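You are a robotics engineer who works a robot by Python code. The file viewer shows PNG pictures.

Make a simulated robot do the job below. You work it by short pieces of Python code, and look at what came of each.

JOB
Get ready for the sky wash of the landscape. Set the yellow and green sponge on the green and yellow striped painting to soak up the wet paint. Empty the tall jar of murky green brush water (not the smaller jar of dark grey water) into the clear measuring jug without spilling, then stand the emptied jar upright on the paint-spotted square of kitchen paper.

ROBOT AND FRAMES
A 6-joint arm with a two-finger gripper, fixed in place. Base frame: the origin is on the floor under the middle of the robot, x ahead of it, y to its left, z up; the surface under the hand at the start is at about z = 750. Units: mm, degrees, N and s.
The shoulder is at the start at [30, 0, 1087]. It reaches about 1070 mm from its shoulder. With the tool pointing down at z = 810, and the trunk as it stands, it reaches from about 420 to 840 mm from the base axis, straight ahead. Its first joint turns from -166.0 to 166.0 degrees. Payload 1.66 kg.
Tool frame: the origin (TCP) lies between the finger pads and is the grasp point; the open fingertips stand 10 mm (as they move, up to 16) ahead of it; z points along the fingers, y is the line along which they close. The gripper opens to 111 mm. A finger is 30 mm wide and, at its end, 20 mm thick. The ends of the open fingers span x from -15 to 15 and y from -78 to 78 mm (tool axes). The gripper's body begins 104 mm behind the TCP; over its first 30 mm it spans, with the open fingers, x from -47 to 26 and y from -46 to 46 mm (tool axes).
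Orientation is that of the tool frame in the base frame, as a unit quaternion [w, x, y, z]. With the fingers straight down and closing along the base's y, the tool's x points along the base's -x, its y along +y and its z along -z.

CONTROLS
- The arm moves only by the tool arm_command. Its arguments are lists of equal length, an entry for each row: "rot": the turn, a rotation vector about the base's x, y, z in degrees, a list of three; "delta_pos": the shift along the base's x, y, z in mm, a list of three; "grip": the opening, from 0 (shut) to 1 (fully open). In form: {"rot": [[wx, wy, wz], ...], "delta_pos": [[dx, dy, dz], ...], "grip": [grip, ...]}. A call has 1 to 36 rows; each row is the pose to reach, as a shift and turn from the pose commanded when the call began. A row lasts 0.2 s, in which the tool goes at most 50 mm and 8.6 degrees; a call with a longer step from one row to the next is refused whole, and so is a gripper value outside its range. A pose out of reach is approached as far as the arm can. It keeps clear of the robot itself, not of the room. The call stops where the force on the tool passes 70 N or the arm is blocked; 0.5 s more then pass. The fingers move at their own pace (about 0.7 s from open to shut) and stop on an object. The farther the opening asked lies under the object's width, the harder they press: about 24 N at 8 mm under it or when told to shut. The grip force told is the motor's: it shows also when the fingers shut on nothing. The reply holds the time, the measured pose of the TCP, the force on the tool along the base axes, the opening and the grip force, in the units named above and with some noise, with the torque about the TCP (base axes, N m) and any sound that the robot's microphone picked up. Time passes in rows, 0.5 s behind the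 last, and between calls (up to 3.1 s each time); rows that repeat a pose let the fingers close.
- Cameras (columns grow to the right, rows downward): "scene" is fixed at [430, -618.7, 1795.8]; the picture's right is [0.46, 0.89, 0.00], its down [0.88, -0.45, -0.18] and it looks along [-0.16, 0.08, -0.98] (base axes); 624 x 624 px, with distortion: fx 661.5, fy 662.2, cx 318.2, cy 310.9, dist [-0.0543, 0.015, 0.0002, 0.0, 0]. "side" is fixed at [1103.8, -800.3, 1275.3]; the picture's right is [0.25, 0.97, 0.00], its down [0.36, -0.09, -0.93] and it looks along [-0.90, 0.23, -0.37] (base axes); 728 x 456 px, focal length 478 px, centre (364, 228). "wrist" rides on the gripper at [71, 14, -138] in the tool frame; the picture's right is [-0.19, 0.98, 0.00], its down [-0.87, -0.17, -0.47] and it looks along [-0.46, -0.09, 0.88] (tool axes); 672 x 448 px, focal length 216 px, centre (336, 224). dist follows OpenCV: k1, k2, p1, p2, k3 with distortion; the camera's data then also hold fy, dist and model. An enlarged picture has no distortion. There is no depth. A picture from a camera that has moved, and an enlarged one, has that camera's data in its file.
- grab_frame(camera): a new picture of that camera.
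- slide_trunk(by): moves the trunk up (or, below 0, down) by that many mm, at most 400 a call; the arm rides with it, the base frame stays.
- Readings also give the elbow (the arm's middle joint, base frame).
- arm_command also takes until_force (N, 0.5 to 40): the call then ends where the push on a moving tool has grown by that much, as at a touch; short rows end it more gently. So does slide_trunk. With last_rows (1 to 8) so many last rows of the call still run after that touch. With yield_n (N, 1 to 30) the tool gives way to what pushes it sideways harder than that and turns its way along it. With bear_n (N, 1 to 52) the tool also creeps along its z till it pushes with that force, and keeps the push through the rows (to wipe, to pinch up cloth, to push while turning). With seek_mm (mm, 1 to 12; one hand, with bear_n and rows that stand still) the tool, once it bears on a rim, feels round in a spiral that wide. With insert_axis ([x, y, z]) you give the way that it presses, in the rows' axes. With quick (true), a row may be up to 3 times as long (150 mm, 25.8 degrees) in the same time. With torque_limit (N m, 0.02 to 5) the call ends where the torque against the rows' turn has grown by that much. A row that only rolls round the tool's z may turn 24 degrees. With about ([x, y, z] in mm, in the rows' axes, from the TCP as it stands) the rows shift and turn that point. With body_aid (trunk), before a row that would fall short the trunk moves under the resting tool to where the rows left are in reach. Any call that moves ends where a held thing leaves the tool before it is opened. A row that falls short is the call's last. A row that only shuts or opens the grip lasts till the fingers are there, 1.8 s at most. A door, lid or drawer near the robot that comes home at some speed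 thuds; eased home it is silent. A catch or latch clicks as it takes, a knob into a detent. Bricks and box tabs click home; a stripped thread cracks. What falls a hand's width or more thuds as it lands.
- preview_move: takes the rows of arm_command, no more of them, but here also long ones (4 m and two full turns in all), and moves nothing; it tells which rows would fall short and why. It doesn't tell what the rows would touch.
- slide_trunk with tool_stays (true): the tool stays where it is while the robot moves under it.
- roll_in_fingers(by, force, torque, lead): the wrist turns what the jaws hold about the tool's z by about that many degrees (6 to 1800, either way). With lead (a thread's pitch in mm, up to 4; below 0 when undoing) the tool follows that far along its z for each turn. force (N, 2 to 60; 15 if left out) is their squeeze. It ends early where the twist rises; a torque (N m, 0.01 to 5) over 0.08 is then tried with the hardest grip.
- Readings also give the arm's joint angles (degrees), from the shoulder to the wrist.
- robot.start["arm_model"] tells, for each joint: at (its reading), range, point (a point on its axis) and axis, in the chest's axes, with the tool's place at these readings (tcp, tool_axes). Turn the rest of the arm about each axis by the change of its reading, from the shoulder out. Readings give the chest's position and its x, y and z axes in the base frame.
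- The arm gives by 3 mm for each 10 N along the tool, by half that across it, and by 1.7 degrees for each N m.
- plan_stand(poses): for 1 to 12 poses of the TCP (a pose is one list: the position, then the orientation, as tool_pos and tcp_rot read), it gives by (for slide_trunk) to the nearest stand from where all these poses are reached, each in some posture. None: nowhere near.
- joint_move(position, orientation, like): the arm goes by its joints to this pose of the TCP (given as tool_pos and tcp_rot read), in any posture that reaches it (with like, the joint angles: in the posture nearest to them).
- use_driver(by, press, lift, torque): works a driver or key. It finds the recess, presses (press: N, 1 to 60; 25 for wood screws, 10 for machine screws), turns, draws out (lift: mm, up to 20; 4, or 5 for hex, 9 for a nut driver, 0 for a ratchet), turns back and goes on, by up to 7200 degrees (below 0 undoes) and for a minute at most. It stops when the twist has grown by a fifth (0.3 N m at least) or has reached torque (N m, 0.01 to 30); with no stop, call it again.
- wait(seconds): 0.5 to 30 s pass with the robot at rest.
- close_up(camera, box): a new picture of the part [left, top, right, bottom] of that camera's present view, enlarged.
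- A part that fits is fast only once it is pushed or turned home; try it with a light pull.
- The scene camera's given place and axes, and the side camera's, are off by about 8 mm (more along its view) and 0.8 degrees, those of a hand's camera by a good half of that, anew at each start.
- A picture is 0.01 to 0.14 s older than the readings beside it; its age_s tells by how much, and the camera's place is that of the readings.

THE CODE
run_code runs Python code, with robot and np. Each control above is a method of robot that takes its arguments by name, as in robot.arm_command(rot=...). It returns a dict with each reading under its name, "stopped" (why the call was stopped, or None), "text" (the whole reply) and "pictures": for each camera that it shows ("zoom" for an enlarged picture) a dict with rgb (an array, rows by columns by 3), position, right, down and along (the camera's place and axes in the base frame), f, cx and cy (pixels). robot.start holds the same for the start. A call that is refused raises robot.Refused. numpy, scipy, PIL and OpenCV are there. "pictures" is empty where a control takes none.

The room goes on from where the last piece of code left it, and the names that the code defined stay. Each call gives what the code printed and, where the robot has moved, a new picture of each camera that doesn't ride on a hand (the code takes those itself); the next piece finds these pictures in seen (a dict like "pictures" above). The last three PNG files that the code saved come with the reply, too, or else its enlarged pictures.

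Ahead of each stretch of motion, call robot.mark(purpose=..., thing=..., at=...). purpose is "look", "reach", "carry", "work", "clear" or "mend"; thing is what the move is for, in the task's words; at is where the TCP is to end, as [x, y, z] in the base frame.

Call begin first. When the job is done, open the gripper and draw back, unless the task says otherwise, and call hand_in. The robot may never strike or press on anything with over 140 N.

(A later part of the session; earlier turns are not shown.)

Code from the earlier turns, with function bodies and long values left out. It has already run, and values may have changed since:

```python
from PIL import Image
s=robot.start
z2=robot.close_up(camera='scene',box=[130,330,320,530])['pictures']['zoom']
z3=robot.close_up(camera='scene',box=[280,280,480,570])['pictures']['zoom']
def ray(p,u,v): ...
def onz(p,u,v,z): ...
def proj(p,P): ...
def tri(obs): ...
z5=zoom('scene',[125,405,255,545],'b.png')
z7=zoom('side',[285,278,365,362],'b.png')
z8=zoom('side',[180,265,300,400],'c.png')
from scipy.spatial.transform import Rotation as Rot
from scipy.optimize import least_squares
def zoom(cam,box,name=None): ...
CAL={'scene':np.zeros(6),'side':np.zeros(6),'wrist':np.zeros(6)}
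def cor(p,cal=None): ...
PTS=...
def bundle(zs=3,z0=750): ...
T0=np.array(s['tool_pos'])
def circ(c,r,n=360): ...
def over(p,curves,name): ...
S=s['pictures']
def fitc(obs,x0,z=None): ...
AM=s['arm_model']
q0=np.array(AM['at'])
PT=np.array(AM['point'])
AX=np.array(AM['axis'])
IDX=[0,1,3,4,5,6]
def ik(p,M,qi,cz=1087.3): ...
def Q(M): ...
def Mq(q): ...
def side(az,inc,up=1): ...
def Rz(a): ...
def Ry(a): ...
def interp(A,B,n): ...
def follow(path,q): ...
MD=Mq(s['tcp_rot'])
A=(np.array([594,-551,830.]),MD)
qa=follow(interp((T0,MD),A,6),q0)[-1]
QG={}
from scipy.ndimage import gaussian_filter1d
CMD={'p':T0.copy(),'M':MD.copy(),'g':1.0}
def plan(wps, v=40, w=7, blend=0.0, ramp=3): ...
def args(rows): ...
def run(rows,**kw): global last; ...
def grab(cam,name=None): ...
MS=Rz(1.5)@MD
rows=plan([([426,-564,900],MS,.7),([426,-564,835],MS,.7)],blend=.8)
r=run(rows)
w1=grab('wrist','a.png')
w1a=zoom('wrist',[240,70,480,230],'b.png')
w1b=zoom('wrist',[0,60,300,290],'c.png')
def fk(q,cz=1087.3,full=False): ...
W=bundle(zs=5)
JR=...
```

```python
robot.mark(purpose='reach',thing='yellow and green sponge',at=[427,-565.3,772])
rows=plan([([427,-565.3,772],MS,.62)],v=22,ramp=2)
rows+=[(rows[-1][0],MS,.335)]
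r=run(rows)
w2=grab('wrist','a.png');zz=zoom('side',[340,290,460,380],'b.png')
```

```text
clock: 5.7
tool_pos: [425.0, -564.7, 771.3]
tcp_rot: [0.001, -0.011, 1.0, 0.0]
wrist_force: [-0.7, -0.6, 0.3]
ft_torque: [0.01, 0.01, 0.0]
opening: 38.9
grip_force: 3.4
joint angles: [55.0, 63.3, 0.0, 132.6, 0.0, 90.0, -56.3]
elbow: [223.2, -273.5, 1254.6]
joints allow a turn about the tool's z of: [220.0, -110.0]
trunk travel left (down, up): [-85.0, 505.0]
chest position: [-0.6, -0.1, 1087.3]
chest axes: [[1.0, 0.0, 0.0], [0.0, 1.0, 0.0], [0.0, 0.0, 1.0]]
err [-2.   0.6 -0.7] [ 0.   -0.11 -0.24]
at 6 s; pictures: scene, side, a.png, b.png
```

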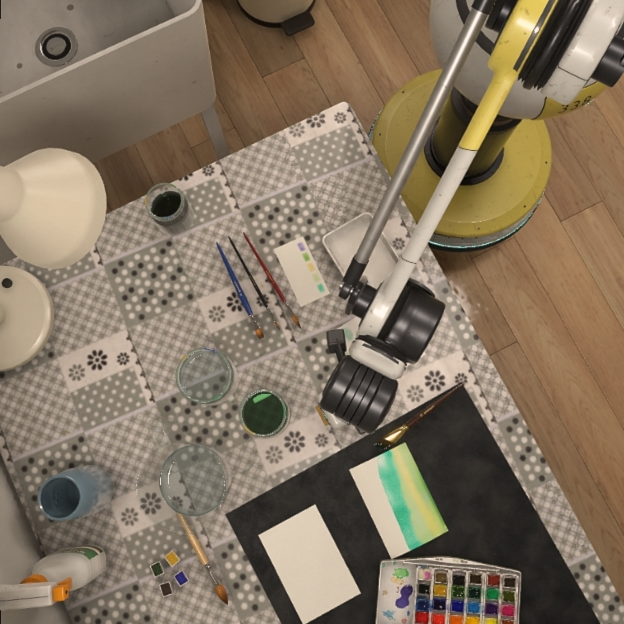

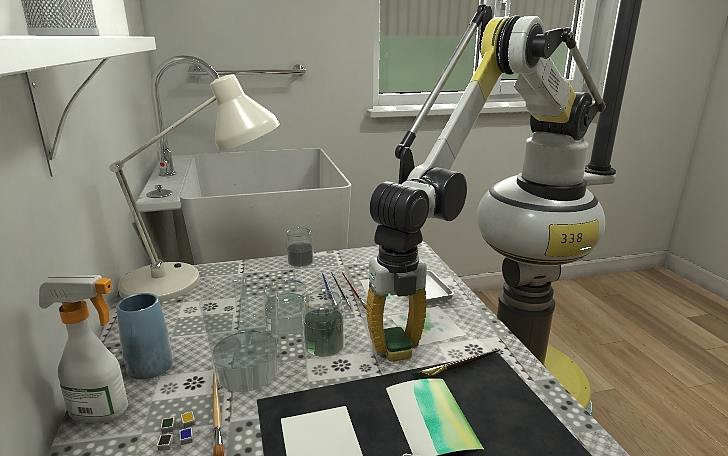

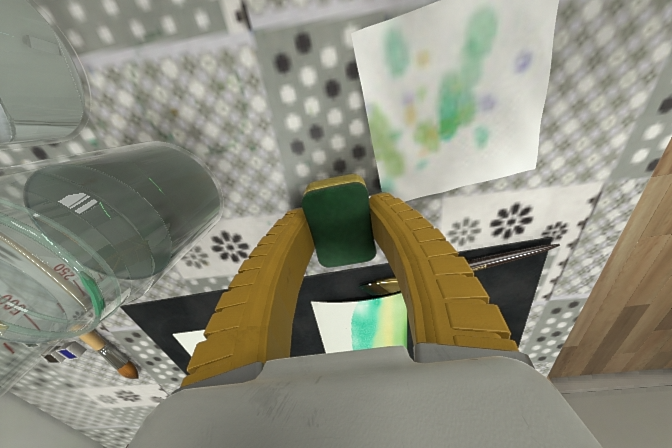

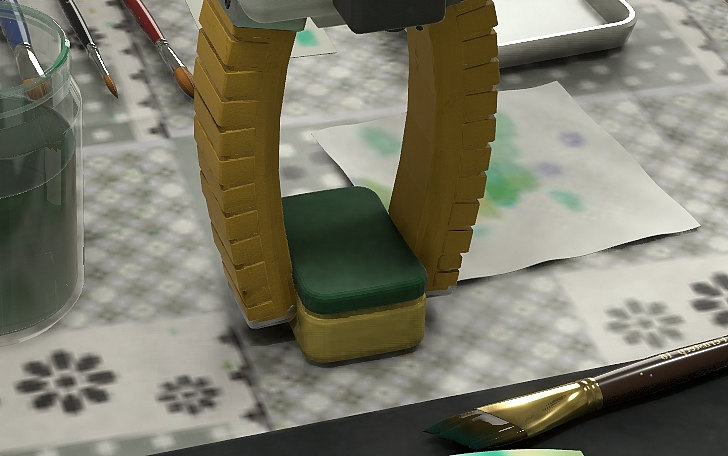

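```python
robot.mark(purpose='carry',thing='yellow and green sponge',at=[594,-553,774])
CMD['g']=.30
MP=Rz(-1)@MD
rows=plan([([427,-565.3,828],MS,.30),([594,-553,828],MP,.30),([594,-553,786],MP,.30)],v=32,blend=.6)
r=run(rows)
if not r['stopped']:
    r=run(plan([([594,-553,771],MP,.30)],v=3,ramp=0),until_force=2)
w3=grab('wrist','a.png');zz=zoom('side',[370,360,510,456],'b.png')
```

```text
clock: 7.8
tool_pos: [542.0, -555.2, 828.6]
tcp_rot: [0.0, 0.002, 1.0, 0.0]
wrist_force: [0.4, 0.4, 0.0]
ft_torque: [0.02, 0.01, 0.01]
opening: 34.1
grip_force: 1.8
joint angles: [47.4, 67.3, 0.0, 116.3, 0.0, 90.0, -47.1]
elbow: [264.6, -253.5, 1231.6]
joints allow a turn about the tool's z of: [220.0, -120.0]
trunk travel left (down, up): [-85.0, 505.0]
chest position: [-0.6, -0.1, 1087.3]
chest axes: [[1.0, 0.0001, 0.0], [-0.0001, 1.0, 0.0], [0.0, 0.0, 1.0]]
stopped in row 8: the held thing left the tool; the commanded pose is now the measured one
err [0. 0. 0.] [0. 0. 0.]
at 8 s; pictures: scene, side, a.png, b.png
```

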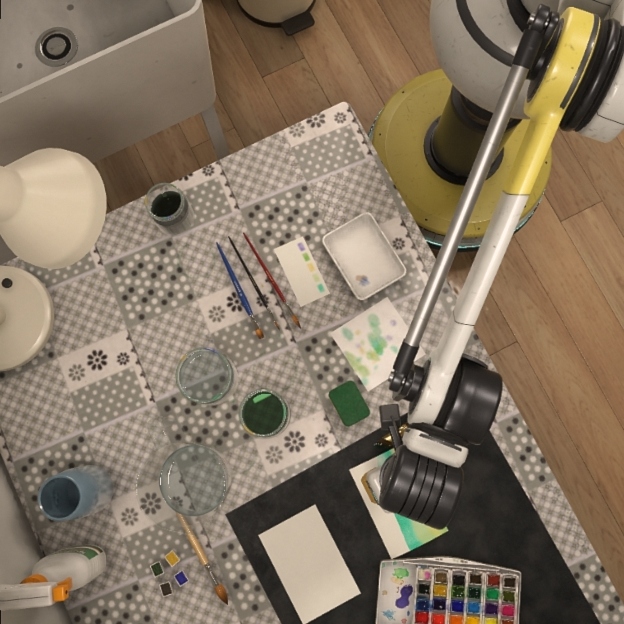

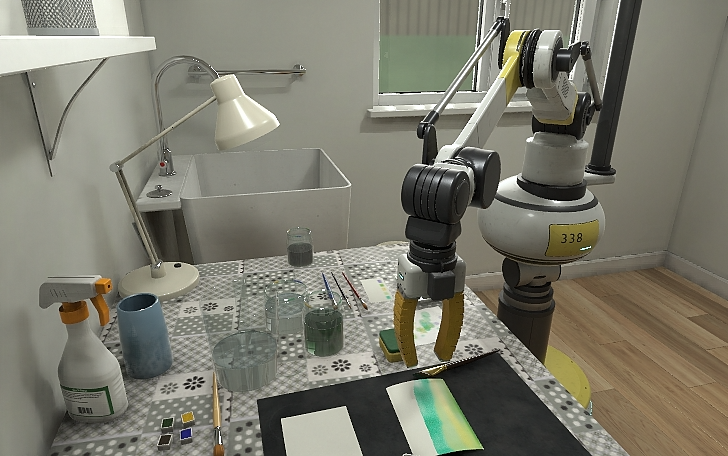

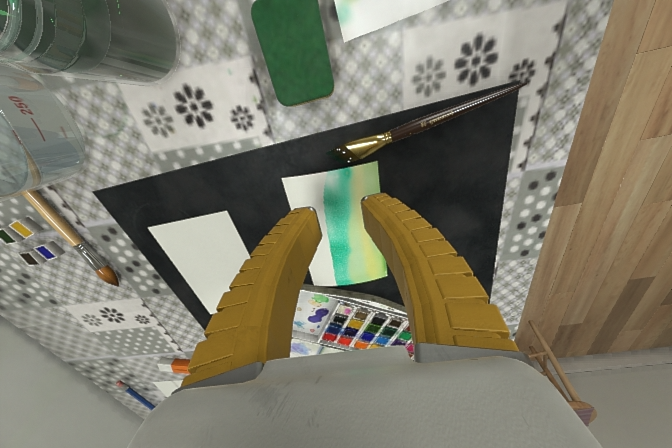

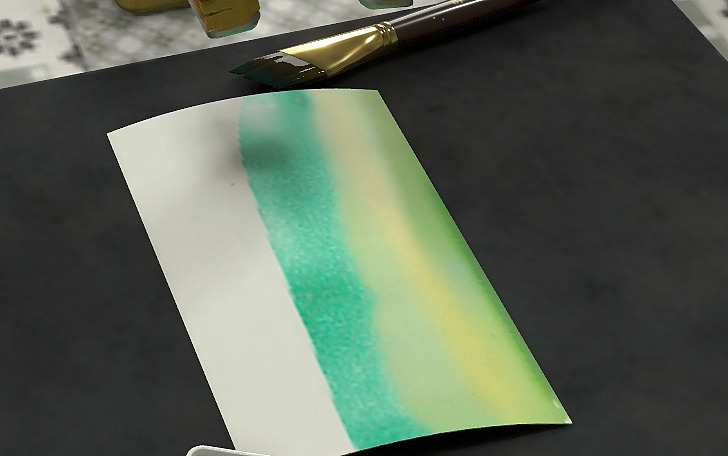

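```python
za=zoom('scene',[300,350,404,454],'a.png');zb=zoom('side',[350,305,470,380],'b.png');zc=zoom('wrist',[210,0,390,120],'c.png')
```

```text
at 8 s; pictures: a.png, b.png, c.png
```

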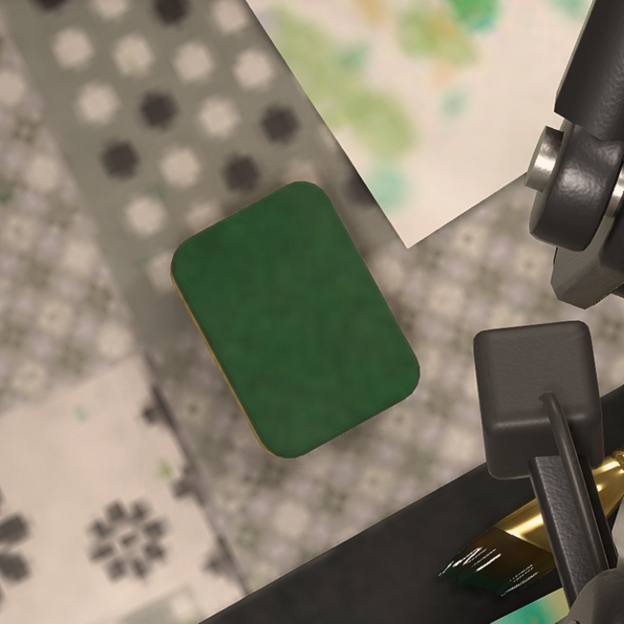

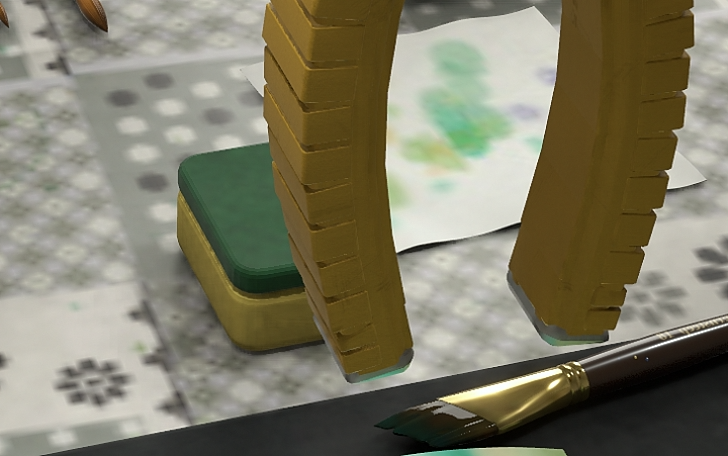

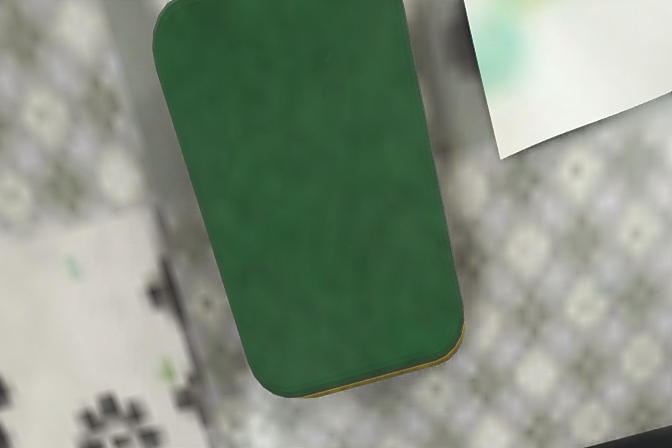

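```python
E=[onz(cor(za),*a,777) for a in [(180,286),(262,441),(330,202),(415,352),(240,211),(353,430)]];print(np.round(E,1))
c=onz(cor(za),296,320,777);print(c)
CMD['g']=.31
robot.mark(purpose='mend',thing='yellow and green sponge',at=[c[0]+1,c[1],772])
rows=plan([([500,-558,828],None,.64),([c[0]+1,c[1],822],MS,.64),([c[0]+1,c[1],772],MS,.62)],v=28,blend=.5,ramp=2)
rows+=[(rows[-1][0],MS,.15)]
r=run(rows)
w2=grab('wrist','a.png');zz=zoom('side',[340,290,460,380],'b.png')
```

```text
[[ 408.  -586.   777. ]
 [ 452.4 -585.   777. ]
 [ 406.3 -541.8  777. ]
 [ 450.  -539.9  777. ]
 [ 397.9 -563.6  777. ]
 [ 460.3 -563.1  777. ]]
[ 429.0941831  -563.36048376  777.        ]
clock: 11.3
tool_pos: [430.8, -562.8, 772.3]
tcp_rot: [-0.001, -0.012, 1.0, 0.0]
wrist_force: [-0.7, 0.5, -0.1]
ft_torque: [-0.01, 0.01, -0.02]
opening: 19.6
grip_force: 9.2
joint angles: [54.6, 63.6, 0.0, 132.2, -0.1, 90.1, -56.1]
elbow: [224.2, -273.1, 1256.9]
joints allow a turn about the tool's z of: [220.0, -110.0]
trunk travel left (down, up): [-85.0, 505.0]
chest position: [-0.6, -0.1, 1087.3]
chest axes: [[1.0, 0.0, 0.0], [0.0, 1.0, 0.0], [0.0, 0.0, 1.0]]
err [0.7 0.6 0.3] [-0.    0.11 -0.12]
at 11 s; pictures: scene, side, a.png, b.png
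```

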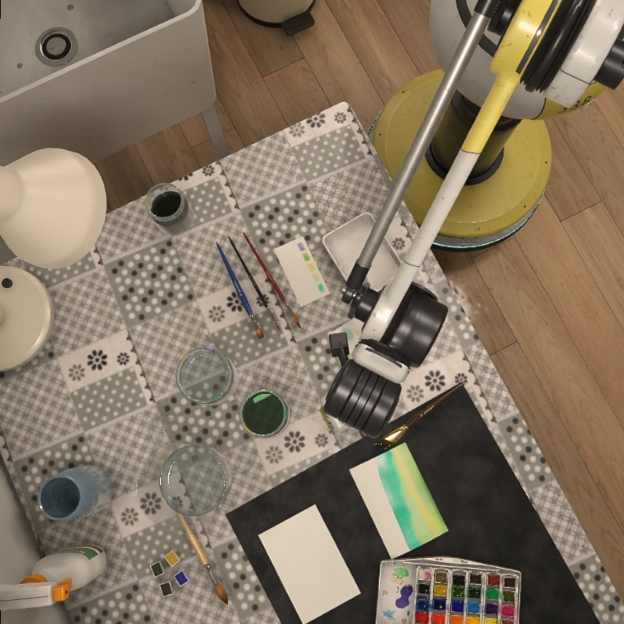

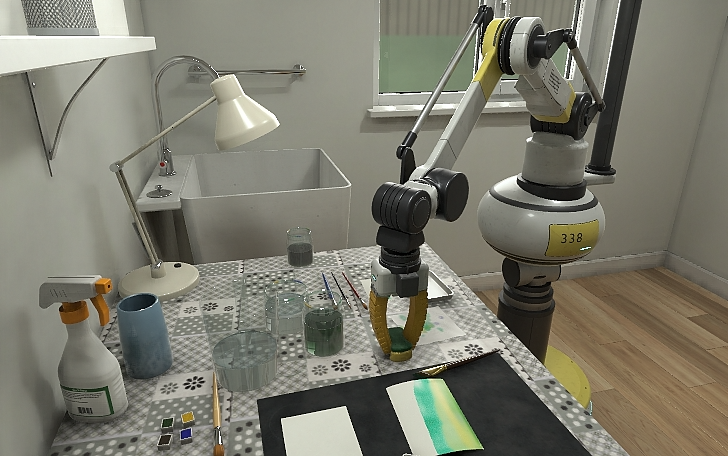

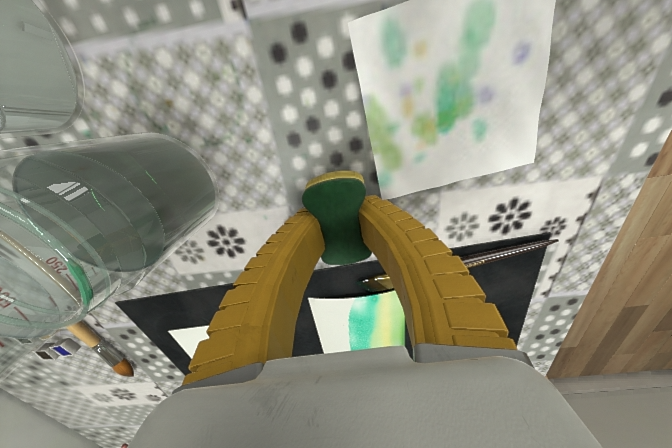

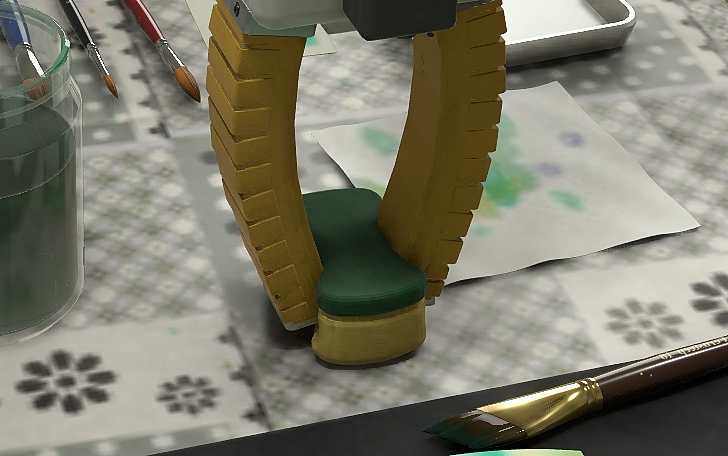

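```python
robot.mark(purpose='carry',thing='yellow and green sponge',at=[595,-553,774])
p=CMD['p']
rows=plan([([p[0],p[1],822],MS,None),([595,-553,822],MP,None),([595,-553,786],MP,None)],v=30,blend=.6)
r=run(rows)
if not r['stopped']:
    r=run(plan([([595,-553,772.5],MP,None)],v=3,ramp=0),until_force=2)
w3=grab('wrist','a.png');zz=zoom('side',[370,360,510,456],'b.png')
```

```text
clock: 14.1
tool_pos: [593.5, -553.9, 785.9]
tcp_rot: [0.002, 0.008, 1.0, -0.001]
wrist_force: [-0.3, 0.2, 0.2]
ft_torque: [0.02, -0.04, -0.04]
opening: 19.4
grip_force: 8.9
joint angles: [44.4, 78.7, 0.0, 111.3, 0.1, 89.8, -43.5]
elbow: [292.8, -254.3, 1160.2]
joints allow a turn about the tool's z of: [210.0, -120.0]
trunk travel left (down, up): [-85.0, 505.0]
chest position: [-0.6, -0.1, 1087.3]
chest axes: [[1.0, 0.0, 0.0], [0.0, 1.0, 0.0], [0.0, 0.0, 1.0]]
err [-1.5 -0.9 -0.1] [-0.12 -0.23  0.08]
clock: 15.4
tool_pos: [594.5, -553.3, 773.3]
tcp_rot: [0.002, 0.008, 1.0, -0.001]
wrist_force: [0.4, 0.0, 0.5]
ft_torque: [0.02, -0.01, 0.03]
opening: 19.5
grip_force: 8.9
joint angles: [44.4, 80.2, 0.0, 111.8, 0.1, 89.8, -43.5]
elbow: [289.9, -258.3, 1150.3]
joints allow a turn about the tool's z of: [210.0, -120.0]
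trunk travel left (down, up): [-85.0, 505.0]
chest position: [-0.5, -0.2, 1087.3]
chest axes: [[1.0, 0.0, -0.0001], [0.0, 1.0, 0.0001], [0.0001, -0.0001, 1.0]]
err [-0.5 -0.3  0.8] [-0.12 -0.23  0.08]
at 15 s; pictures: scene, side, a.png, b.png
```

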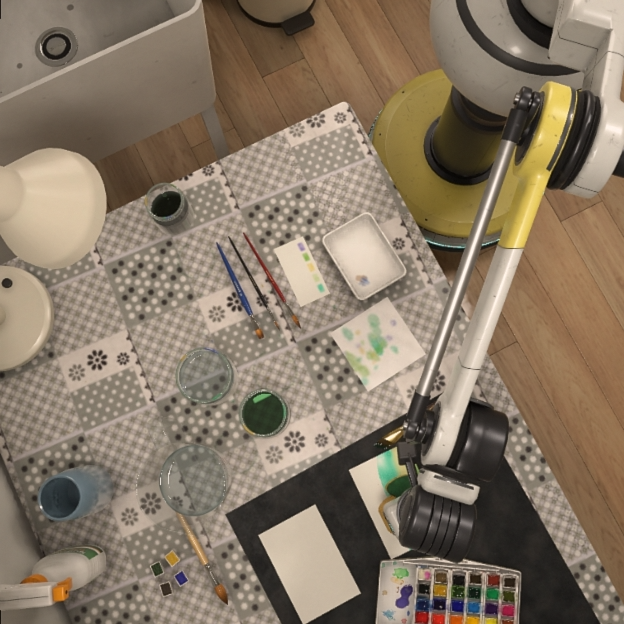

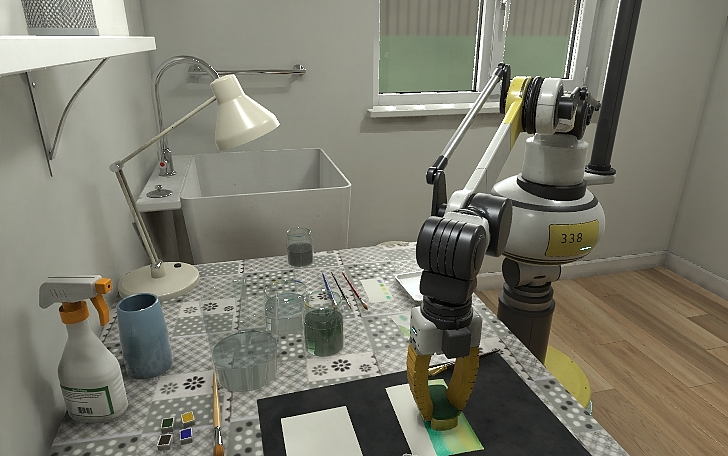

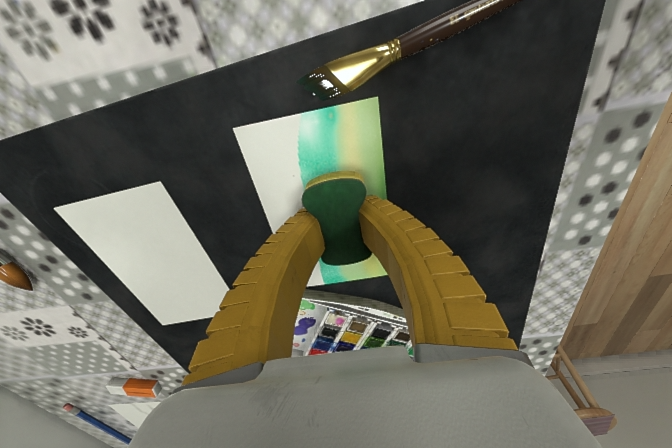

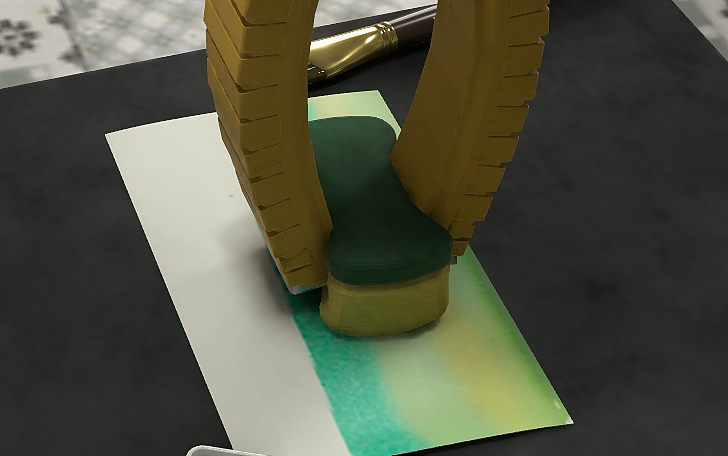

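```python
from scipy.spatial import cKDTree
jr=fitc([(z5,[(74,370),(90,287),(165,198),(270,162),(370,185),(440,255),(470,350),(110,487),(200,552)]),(z8,[(226,127),(243,96),(494,95),(245,160),(480,132)])],[420,-850,890,56]);print(jr)
JUG=jr[0][:3]
print('spout',onz(cor(z5),375,580,895),'handle',tri([(cor(z5),155,60),(cor(z8),358,45)]))
jugpts=np.vstack([circ([JUG[0],JUG[1],z],50+9.5*(z-751)/144,120) for z in np.arange(JUG[2],751,-4)]+[[[JUG[0]+x,JUG[1]+y,JUG[2]] for x in range(58,76,3) for y in np.linspace(-1,1,7)*(80-x)]]+[[[JUG[0]-x,JUG[1]+y,z] for x in range(58,104,4) for y in(-12,0,12) for z in range(780,890,4)]])
tree=cKDTree(jugpts)
def box(a,b,st=5):
    g=np.array(np.meshgrid(*[np.linspace(a[i],b[i],max(2,int((b[i]-a[i])/st)+1)) for i in range(3)])).reshape(3,-1).T
    return g[(np.isclose(g,a)|np.isclose(g,b)).any(1)]
GR=np.vstack([box([-15,35,-60],[15,60,16]),box([-15,-60,-60],[15,-35,16]),box([-17,-55,-104],[17,55,-60]),box([-47,-46,-190],[30,46,-104],8),box([50,-8,-165],[95,36,-118],8),box([-55,-55,-305],[55,55,-195],12)])
H=99
def jarpts(h): return np.vstack([circ([0,0,z-h],35.5 if z<82 else 33,48) for z in np.linspace(0,H,26)])
def pourpose(th,az,inc,phi,h,d,zl):
    psi=np.radians(az+phi);f=np.array([np.cos(psi),np.sin(psi),0]);ax=np.cross([0,0,1],f)
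    R=Rot.from_rotvec(ax*np.radians(th)).as_matrix()
    lip=np.array([JUG[0],JUG[1],JUG[2]+zl])-d*f
    return lip-R@(32.5*f+[0,0,H-h]),R@side(az,inc),R
def clear(p,M,R,h): return tree.query(np.vstack([GR@M.T+p,jarpts(h)@R.T+p]),distance_upper_bound=60)[0].min()
ths=[30,45,55,65,75,90,105,120,130]
for inc,phi,az in [(25,-90,-100),(25,-60,-112),(25,-50,-112),(25,-45,-125),(25,-30,-135)]:
    out=[];path=[]
    for th in ths:
        for zl in range(110,-2,-3):
            if clear(*pourpose(th,az,inc,phi,53,22,zl),53)<12:break
        out.append(zl+3);path.append(pourpose(th,az,inc,phi,53,22,zl+3)[:2])
    print(inc,phi,az,out)
    G=(np.array([386,-683,804.]),side(-112,inc))
    o=follow(interp((CMD['p'],CMD['M']),G,8)+interp(G,path[0],5)+path[1:],np.array(last['joint angles']))
    print(o[[7,12,14,16,18,20]].round())
```

```text
(array([ 426.7, -821.2,  895.8,   59.6]), array([ 0.2,  0.5, -0.3, -0.4, -0.3, -0.6,  0.3,  0.2, -1. ,  0.3,  0.4,  0.5, -0.2,  0.9]))
spout [ 497.99853528 -820.42723697  895.        ] handle (array([ 326.5, -821.5,  878.1]), [1.9, 1.9])
25 -90 -100 [101, 74, 74, 65, 56, 41, 38, 32, 29]
[[  47.   73.    0.  147.  -63.   67. -101.    0.]
 [  53.   69.    0.  117.  -55.   40.  -86.    0.]
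 [  54.   69.    0.  124.  -59.   28.  -60.    0.]
 [  55.   70.    0.  129.  -72.   21.  -30.    0.]
 [  56.   74.    0.  134. -108.   20.   31.    0.]
 [  56.   79.    0.  136. -125.   28.   69.    0.]]
25 -60 -112 [101, 77, 68, 59, 53, 44, 32, 17, 8]
[[  47.   73.    0.  147.  -63.   67. -101.    0.]
 [  51.   69.    0.  107.  -43.   54.  -89.    0.]
 [  55.   63.    0.  113.  -24.   42.  -85.    0.]
 [  59.   61.    0.  119.   -4.   33.  -88.    0.]
 [  65.   62.    0.  128.   40.   25. -105.    0.]
 [  68.   69.    0.  135.   80.   25. -122.    0.]]
25 -50 -112 [101, 74, 62, 56, 50, 38, 23, 8, 2]
[[  47.   73.    0.  147.  -63.   67. -101.    0.]
 [  52.   68.    0.  106.  -38.   57.  -94.    0.]
 [  57.   63.    0.  110.  -13.   48.  -96.    0.]
 [  62.   61.    0.  114.   11.   43. -102.    0.]
 [  69.   64.    0.  121.   49.   43. -114.    0.]
 [  73.   72.    0.  127.   76.   47. -117.    0.]]
25 -45 -125 [101, 74, 59, 53, 47, 35, 17, 5, 2]
[[  47.   73.    0.  147.  -63.   67. -101.    0.]
 [  50.   86.    0.   86.  -42.   66.  -84.    6.]
 [  55.   70.    0.  101.  -21.   55.  -82.    0.]
 [  60.   64.    0.  108.    1.   47.  -86.    0.]
 [  67.   64.    0.  120.   39.   41. -100.    0.]
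 [  72.   70.    0.  128.   71.   43. -110.    0.]]
25 -30 -135 [101, 71, 53, 41, 32, 20, 8, 2, 2]
[[  47.   73.    0.  147.  -63.   67. -101.    0.]
 [  50.   85.    0.   85.  -39.   73.  -82.   35.]
 [  56.   84.    0.   84.  -16.   66.  -83.   11.]
 [  61.   93.    0.   74.    6.   61.  -88.    0.]
 [  69.  105.    0.   70.   41.   59.  -99.    0.]
 [  75.  112.    0.   76.   68.   63. -104.    0.]]
at 15 s; pictures: none, as the robot has not moved
```

```python
AZ,INC,PHI,HG=-112,25,-50,53
MG=side(AZ,INC);JC=np.array([386,-683,804.])
p=CMD['p'].copy()
robot.mark(purpose='clear',thing='yellow and green sponge',at=[595,-553,812])
r=run([(p,MP,.64)]+[(p+[0,0,d],MP,.64) for d in(8,22,40)])
robot.mark(purpose='reach',thing='tall jar of murky green brush water',at=JC.tolist())
pre=JC-80*MG[:,2]
Mm=interp((p,MP),(pre,MG),4)[0][1]
rows=plan([([560,-558,850],Mm,.75),(pre,MG,1.0)],w=7.5,blend=1,ramp=2)
pv=robot.preview_move(**args(rows));print(len(rows),pv['text'])
if 'every row is in reach' in pv['text']: r=run(rows)
w4=grab('wrist','a.png');w4a=zoom('wrist',[130,0,490,240],'b.png')
```

```text
clock: 17.5
tool_pos: [594.5, -553.2, 813.3]
tcp_rot: [0.001, 0.008, 1.0, -0.001]
wrist_force: [0.3, -0.3, -0.4]
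ft_torque: [-0.01, 0.01, 0.0]
opening: 71.6
grip_force: 0.9
joint angles: [44.5, 76.2, 0.0, 109.3, 0.0, 89.8, -43.6]
elbow: [291.3, -253.4, 1176.9]
joints allow a turn about the tool's z of: [210.0, -120.0]
trunk travel left (down, up): [-85.0, 505.0]
chest position: [-0.5, -0.2, 1087.3]
chest axes: [[1.0, 0.0, -0.0001], [0.0, 1.0, 0.0001], [0.0001, -0.0001, 1.0]]
err [-0.5 -0.2  0.8] [-0.12 -0.11  0.08]
15 every row is in reach
clock: 21.0
tool_pos: [414.7, -617.1, 837.5]
tcp_rot: [-0.446, -0.472, 0.7, -0.299]
wrist_force: [0.5, 0.7, 0.2]
ft_torque: [-0.02, 0.04, -0.01]
opening: 109.7
grip_force: 0.0
joint angles: [40.9, 66.2, 0.0, 148.9, -63.7, 73.1, -98.3]
elbow: [288.2, -225.8, 1238.4]
joints allow a turn about the tool's z of: [270.0, -70.0]
trunk travel left (down, up): [-85.0, 505.0]
chest position: [-0.6, -0.1, 1087.3]
chest axes: [[1.0, 0.0, 0.0], [0.0, 1.0, 0.0], [0.0, 0.0, 1.0]]
err [ 1.5 -1.3 -0.3] [ 0.13  0.1  -0.11]
at 21 s; pictures: scene, side, a.png, b.png
```

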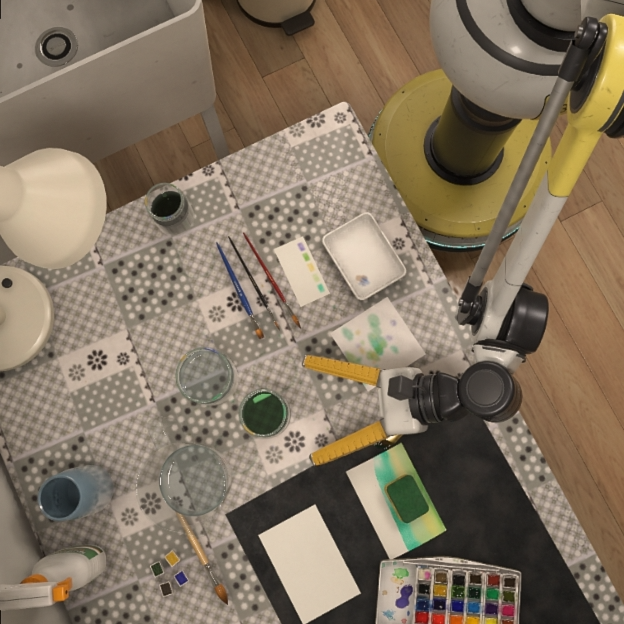

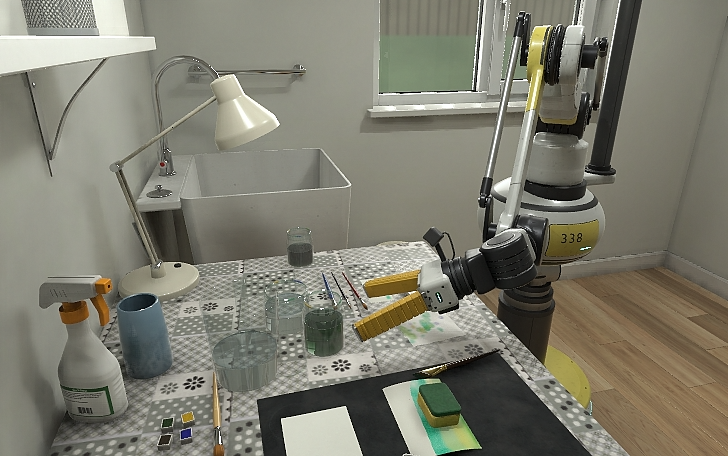

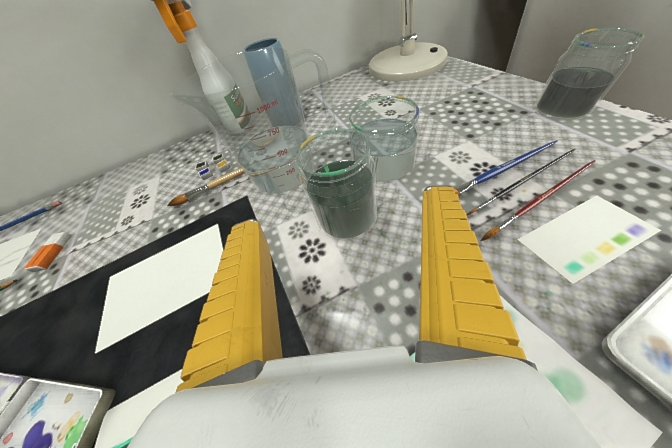

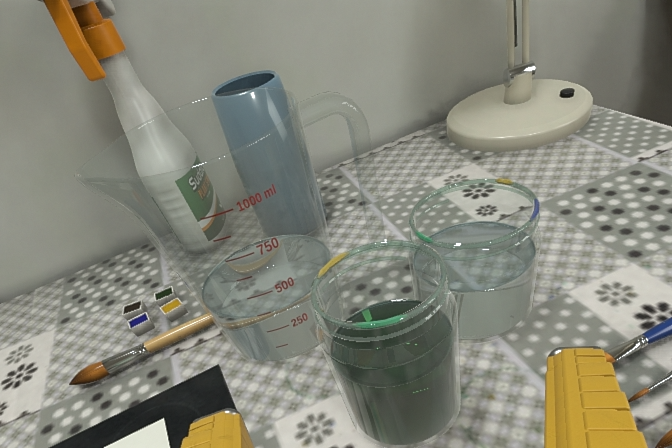

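```python
PTS['mat'][1].append((w4a,219,365));PTS['w1'][1].append((w4,107,277.5));PTS['red'][1].append((w4,481,239));PTS['clean'][1].append((w4a,475,214))
PTS['spout']=(None,[(z5,377,578),(w4a,76,174)])
# keep only the points which fit
for n in('mat','w1','red','clean'):
    p_,u,v=PTS[n][1][-1];print(n,proj(cor(p_),W[n]).round(1),u,v)
w4b=zoom('wrist',[250,120,430,245]);
print('jar rim',fitc(JR+[(w4a,[(312,297),(385,241),(447,272),(380,329),(335,256),(430,303)])],[385,-680,848,34]))
J=[386,-683]
cs=[circ(J+[850],33,60),circ(J+[753],35.5,60),circ(JUG,59.5,80)]
over(w4a,cs,'a.png');over(w4b,cs,'b.png');zz=zoom('side',[370,360,510,456],'c.png')
```

```text
mat [[211. 363.]] 219 365
w1 [[212.4 223.8]] 107 277.5
red [[476.9 240.5]] 481 239
clean [[465.4 209.7]] 475 214
jar rim (array([ 385.4, -683.1,  850.3,   33. ]), array([-1.2, -0.7, -0.1,  0.6,  1.6,  0.2, -0.4,  0.5,  1. , -0.9, -0.8, -0.9,  1.6,  3.2, -1.7, -1. , -4.2, -1.7,  2.8,  3.4, -1.8,  2.8]))
at 21 s; pictures: a.png, b.png, c.png
```

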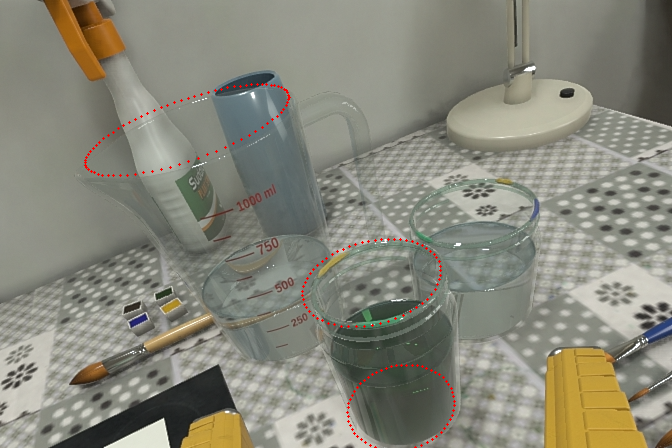

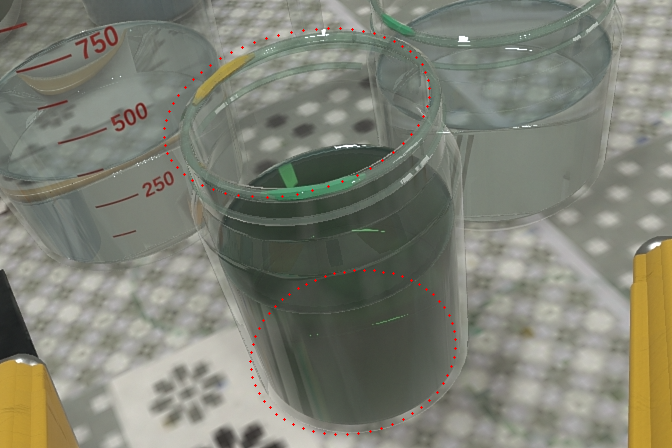

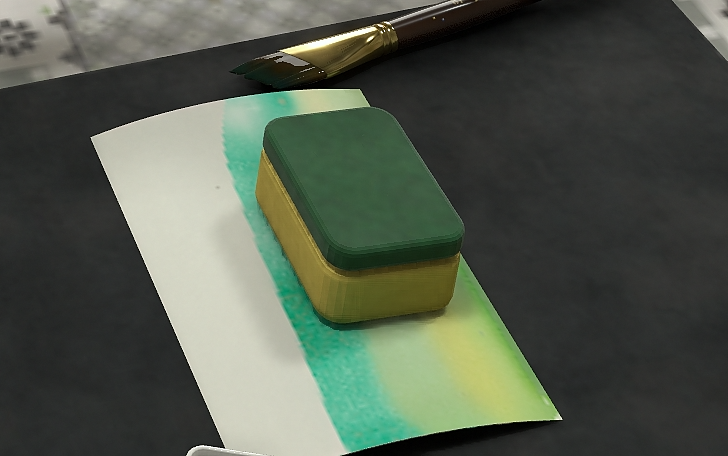

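```python
PTS['w2'][1].append(PTS['w1'][1].pop());PTS.pop('spout')
W=bundle(zs=5)
JR2=JR+[(w4b,[(178,140),(330,33),(442,90),(300,200),(225,66),(400,155),(215,189),(410,48)])]
print('jar rim',fitc(JR2,[385,-680,848,34]))
print('jar rim wrist only',fitc(JR2[2:],[385,-680,848,34]), fitc(JR2[3:],[385,-680,848,34],z=849.5))
jr=fitc([(z5,[(74,370),(90,287),(165,198),(270,162),(370,185),(440,255),(470,350),(110,487),(200,552)]),(z8,[(226,127),(243,96),(494,95),(245,160),(480,132)]),(w4a,[(200,163),(160,175),(148,122),(297,100),(250,140)])],[420,-850,890,56]);print(jr)
```

```text
scene [ 0.15 -1.8  -9.58 -0.28  0.08 -0.41]
side [ 4.58 -7.94  9.79  0.31  0.15 -0.27]
wrist [  4.44  -5.52 -13.92  -0.09  -0.34   0.05]
table 760.9 cost 414.9919179378553 max 184.10927307475478
k1 [ 306.8 -530.8  761.3]
k2 [ 296.8 -424.   762. ]
k3 [ 406.3 -412.1  763.1]
k4 [ 416.8 -520.8  761.7]
p1 [ 510.  -602.1  762.4]
p2 [ 511.9 -505.7  762.4]
p3 [ 658.6 -508.9  762.6]
w1 [ 535.2 -769.7  762.6]
w2 [ 533.9 -672.7  764.2]
mat [ 484.4 -801.8  761.3]
red [ 280.2 -571.5  764.9]
clean [ 287.2 -732.5  835.5]
sponge [ 417.2 -559.3  786.4]
p4 [ 655.4 -605.2  768.4]
jar rim (array([ 377.7, -677.5,  859.4,   33.3]), array([-1.8, -0.1, -0.2, -0.8,  0.5,  0.7, -0.1, -0.4,  0.4,  1. ,  0.9, -1. , -0.3,  1.6, -0.5, -0. ,  0.4, -1. , -0.4,  1.3, -0.3, -0.7,  1.3,
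       -1.2]))
jar rim wrist only (array([ 377.9, -679.9,  857.4,   33.8]), array([-0.2,  0.6,  0.9, -0.5,  0. ,  1.6, -0.3, -0.8, -0.6, -0.4,  0.5,  0.6, -0.2, -0.8,  0.2, -0.2])) (array([ 374.2, -690.6,  972.8,   35.9]), array([-0.2, -0.2,  0.4,  0.4,  0.1, -0.9,  0.2, -0. ]))
(array([ 418.2, -814.3,  905. ,   59.2]), array([ 0.4,  0.8, -0.1, -0.4, -0.4, -0.7,  0.2,  0.5, -0.8, -0.2, -0. ,  0.9, -0.2,  1.3, -0.4,  0.7, -1.5,  0.3, -1.8]))
at 21 s; pictures: none, as the robot has not moved
```

```python
PTS['w2'][1].pop()
for k in CAL: CAL[k]=np.zeros(6)
W=bundle(zs=3)
print('jar rim',fitc(JR2,[385,-680,848,34]))
print('jar rim wrist only',fitc(JR2[2:],[385,-680,848,34]))
JUGOBS=[(z5,[(74,370),(90,287),(165,198),(270,162),(370,185),(440,255),(470,350),(110,487),(200,552)]),(z8,[(226,127),(243,96),(494,95),(245,160),(480,132)]),(w4a,[(200,163),(160,175),(148,122),(297,100),(250,140)])]
jr=fitc(JUGOBS,[420,-850,890,56]);print(jr)
for p_,r_ in((w4,last),(S['wrist'],s)):
    M=Mq(r_['tcp_rot']);print(M.T@(p_['position']-r_['tool_pos']),M.T@p_['along'],M.T@p_['right'])
f1=zoom('scene',[230,340,400,480],'a.png');f2=zoom('side',[295,255,445,360],'b.png')
```

```text
scene [-1.47  1.1  -4.64 -0.61 -0.12 -0.4 ]
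side [ 0.16  1.46  2.98  0.25  0.01 -0.17]
wrist [-2.94 -4.45 -3.64 -0.08 -0.3   0.08]
table 751.1 cost 28.803577129495174 max 2.9174639560845925
k1 [ 311.2 -538.8  751.6]
k2 [ 301.1 -431.6  752.4]
k3 [ 411.  -419.6  753.4]
k4 [ 421.6 -528.7  751.9]
p1 [ 515.1 -610.2  752.7]
p2 [ 517.  -513.4  752.6]
p3 [ 664.4 -516.5  752.9]
w1 [ 540.5 -778.6  753. ]
w2 [ 538.7 -680.6  752.8]
mat [ 489.6 -811.   751.9]
red [ 284.5 -579.8  755.6]
clean [ 291.5 -741.   826.9]
sponge [ 421.9 -567.2  776.9]
p4 [ 661.1 -613.4  759. ]
jar rim (array([ 382.3, -685.8,  851. ,   33.3]), array([-1.9,  0.5,  0.1, -1.3,  0.6,  0.3, -0.1,  0. , -0.1,  1.4,  1.4, -0.8, -0.7,  1. , -0.1, -0.1,  1.3, -0.3, -1.2,  0.5,  0.7, -1.8,  1.2,
       -1. ]))
jar rim wrist only (array([ 382.6, -688.1,  849. ,   33.8]), array([-0.7,  1. ,  1.4, -0.3, -0.5,  0.9,  0.2, -0.8,  0.3,  0.2, -0.2, -0.1,  0.8, -1.9,  0.1, -0. ]))
(array([ 423. , -822.8,  897.4,   59.5]), array([ 0.3,  0.9,  0.2,  0.2,  0.2, -0.4,  0.3,  0. , -1.5,  0.3, -0.2,  0.3,  0.8,  1.7, -0.6,  0.5, -1.6, -0.7, -2.1]))
[  70.06021171   15.50601987 -137.52777931] [-0.46334342 -0.08899985  0.88172942] [-0.18988189  0.98182187 -0.00068609]
[  72.9   14.1 -139.1] [-0.463  -0.0911  0.8817] [-0.1904  0.9817  0.0015]
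at 21 s; pictures: a.png, b.png
```

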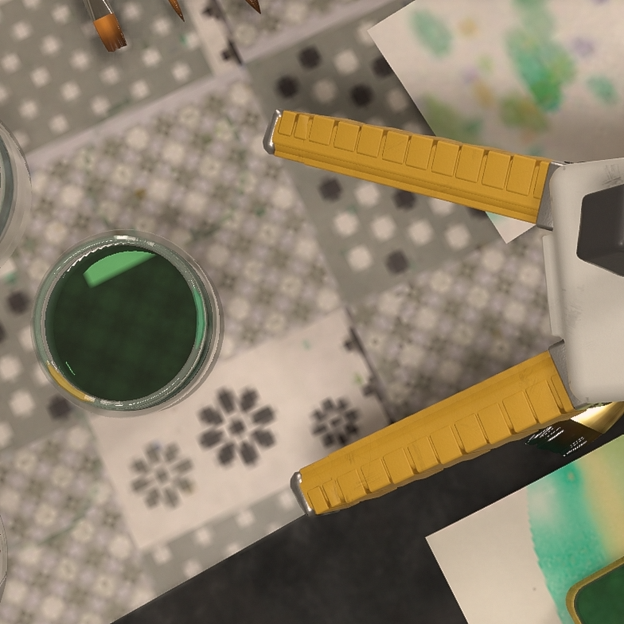

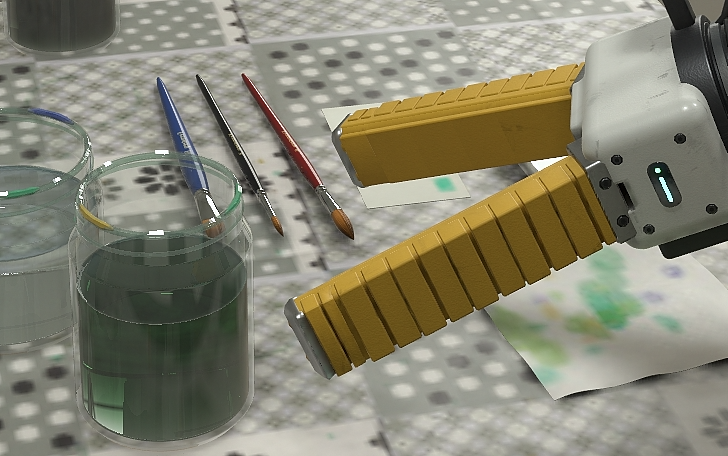

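```python
M=Mq(last['tcp_rot']);p=np.array(last['tool_pos'])
a=tri([(cor(f1),273,131),(cor(f2),337,128)]);b=tri([(cor(f1),301,493),(cor(f2),289,306)])
print(a,b,M.T@(a[0]-p),M.T@(b[0]-p))
ends=np.array([[x,sy*y,z] for sy in(-1,1) for x in np.linspace(-15,15,7) for y,z in((57,10),(77,4))])@M.T+p
cs=[ends,circ([382.4,-686,850],33,50),p[None]]
over(f1,cs,'a.png');over(f2,cs,'b.png');over(w4,cs,'c.png')
```

```text
(array([ 341.1, -600.5,  846.7]), [1.4, 1.4]) (array([ 471. , -652.7,  848.5]), [0.9, 0.9]) [13.39135772 74.45864523  7.33087231] [ 15.10769133 -65.53150981   5.95221681]
at 21 s; pictures: a.png, b.png, c.png
```

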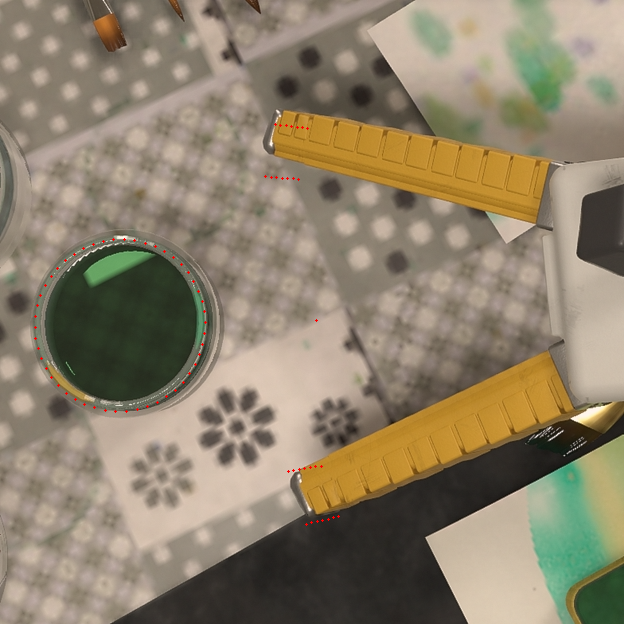

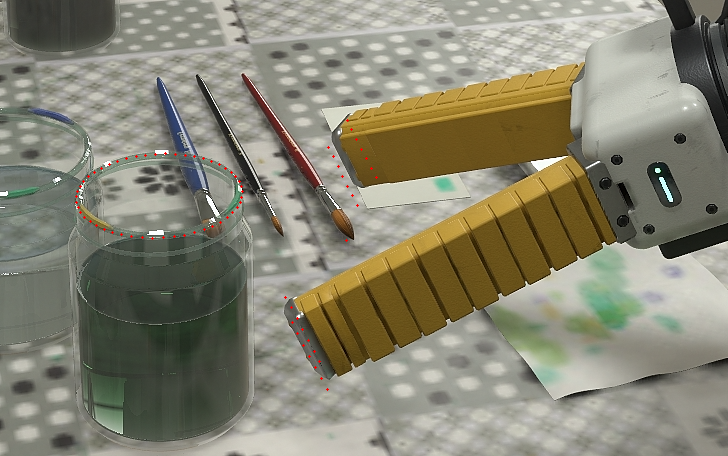

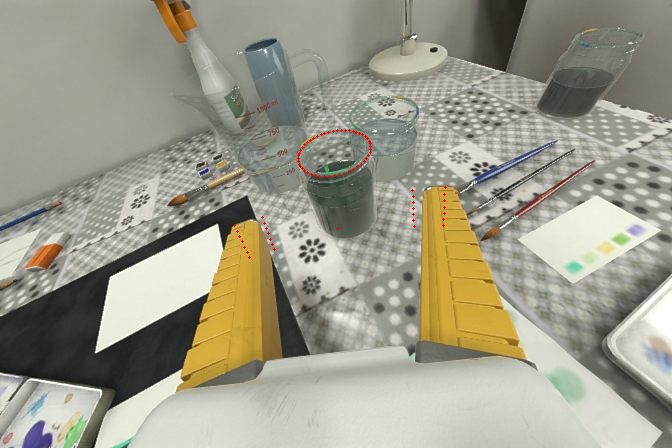

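```python
JC=np.array([385,-687.5,804.])
robot.mark(purpose='reach',thing='tall jar of murky green brush water',at=JC.tolist())
r=run(plan([(JC-30*MG[:,2],MG,1.0),(JC,MG,.88)],v=22,ramp=2))
w5=grab('wrist','a.png');f3=zoom('scene',[200,340,370,480],'b.png');f4=zoom('side',[275,265,425,370],'c.png')
```

```text
clock: 22.6
tool_pos: [385.3, -688.5, 803.1]
tcp_rot: [-0.445, -0.47, 0.7, -0.301]
wrist_force: [0.7, 0.2, -0.1]
ft_torque: [-0.03, 0.01, -0.01]
opening: 97.9
grip_force: 0.4
joint angles: [47.4, 73.0, 0.0, 146.3, -62.7, 67.2, -101.2]
elbow: [272.1, -263.7, 1196.9]
joints allow a turn about the tool's z of: [270.0, -70.0]
trunk travel left (down, up): [-85.0, 505.0]
chest position: [-0.6, -0.0, 1087.3]
chest axes: [[1.0, 0.0, 0.0], [0.0, 1.0, -0.0001], [0.0, 0.0001, 1.0]]
err [ 0.3 -1.  -0.9] [-0.08 -0.16 -0.13]
at 23 s; pictures: scene, side, a.png, b.png, c.png
```

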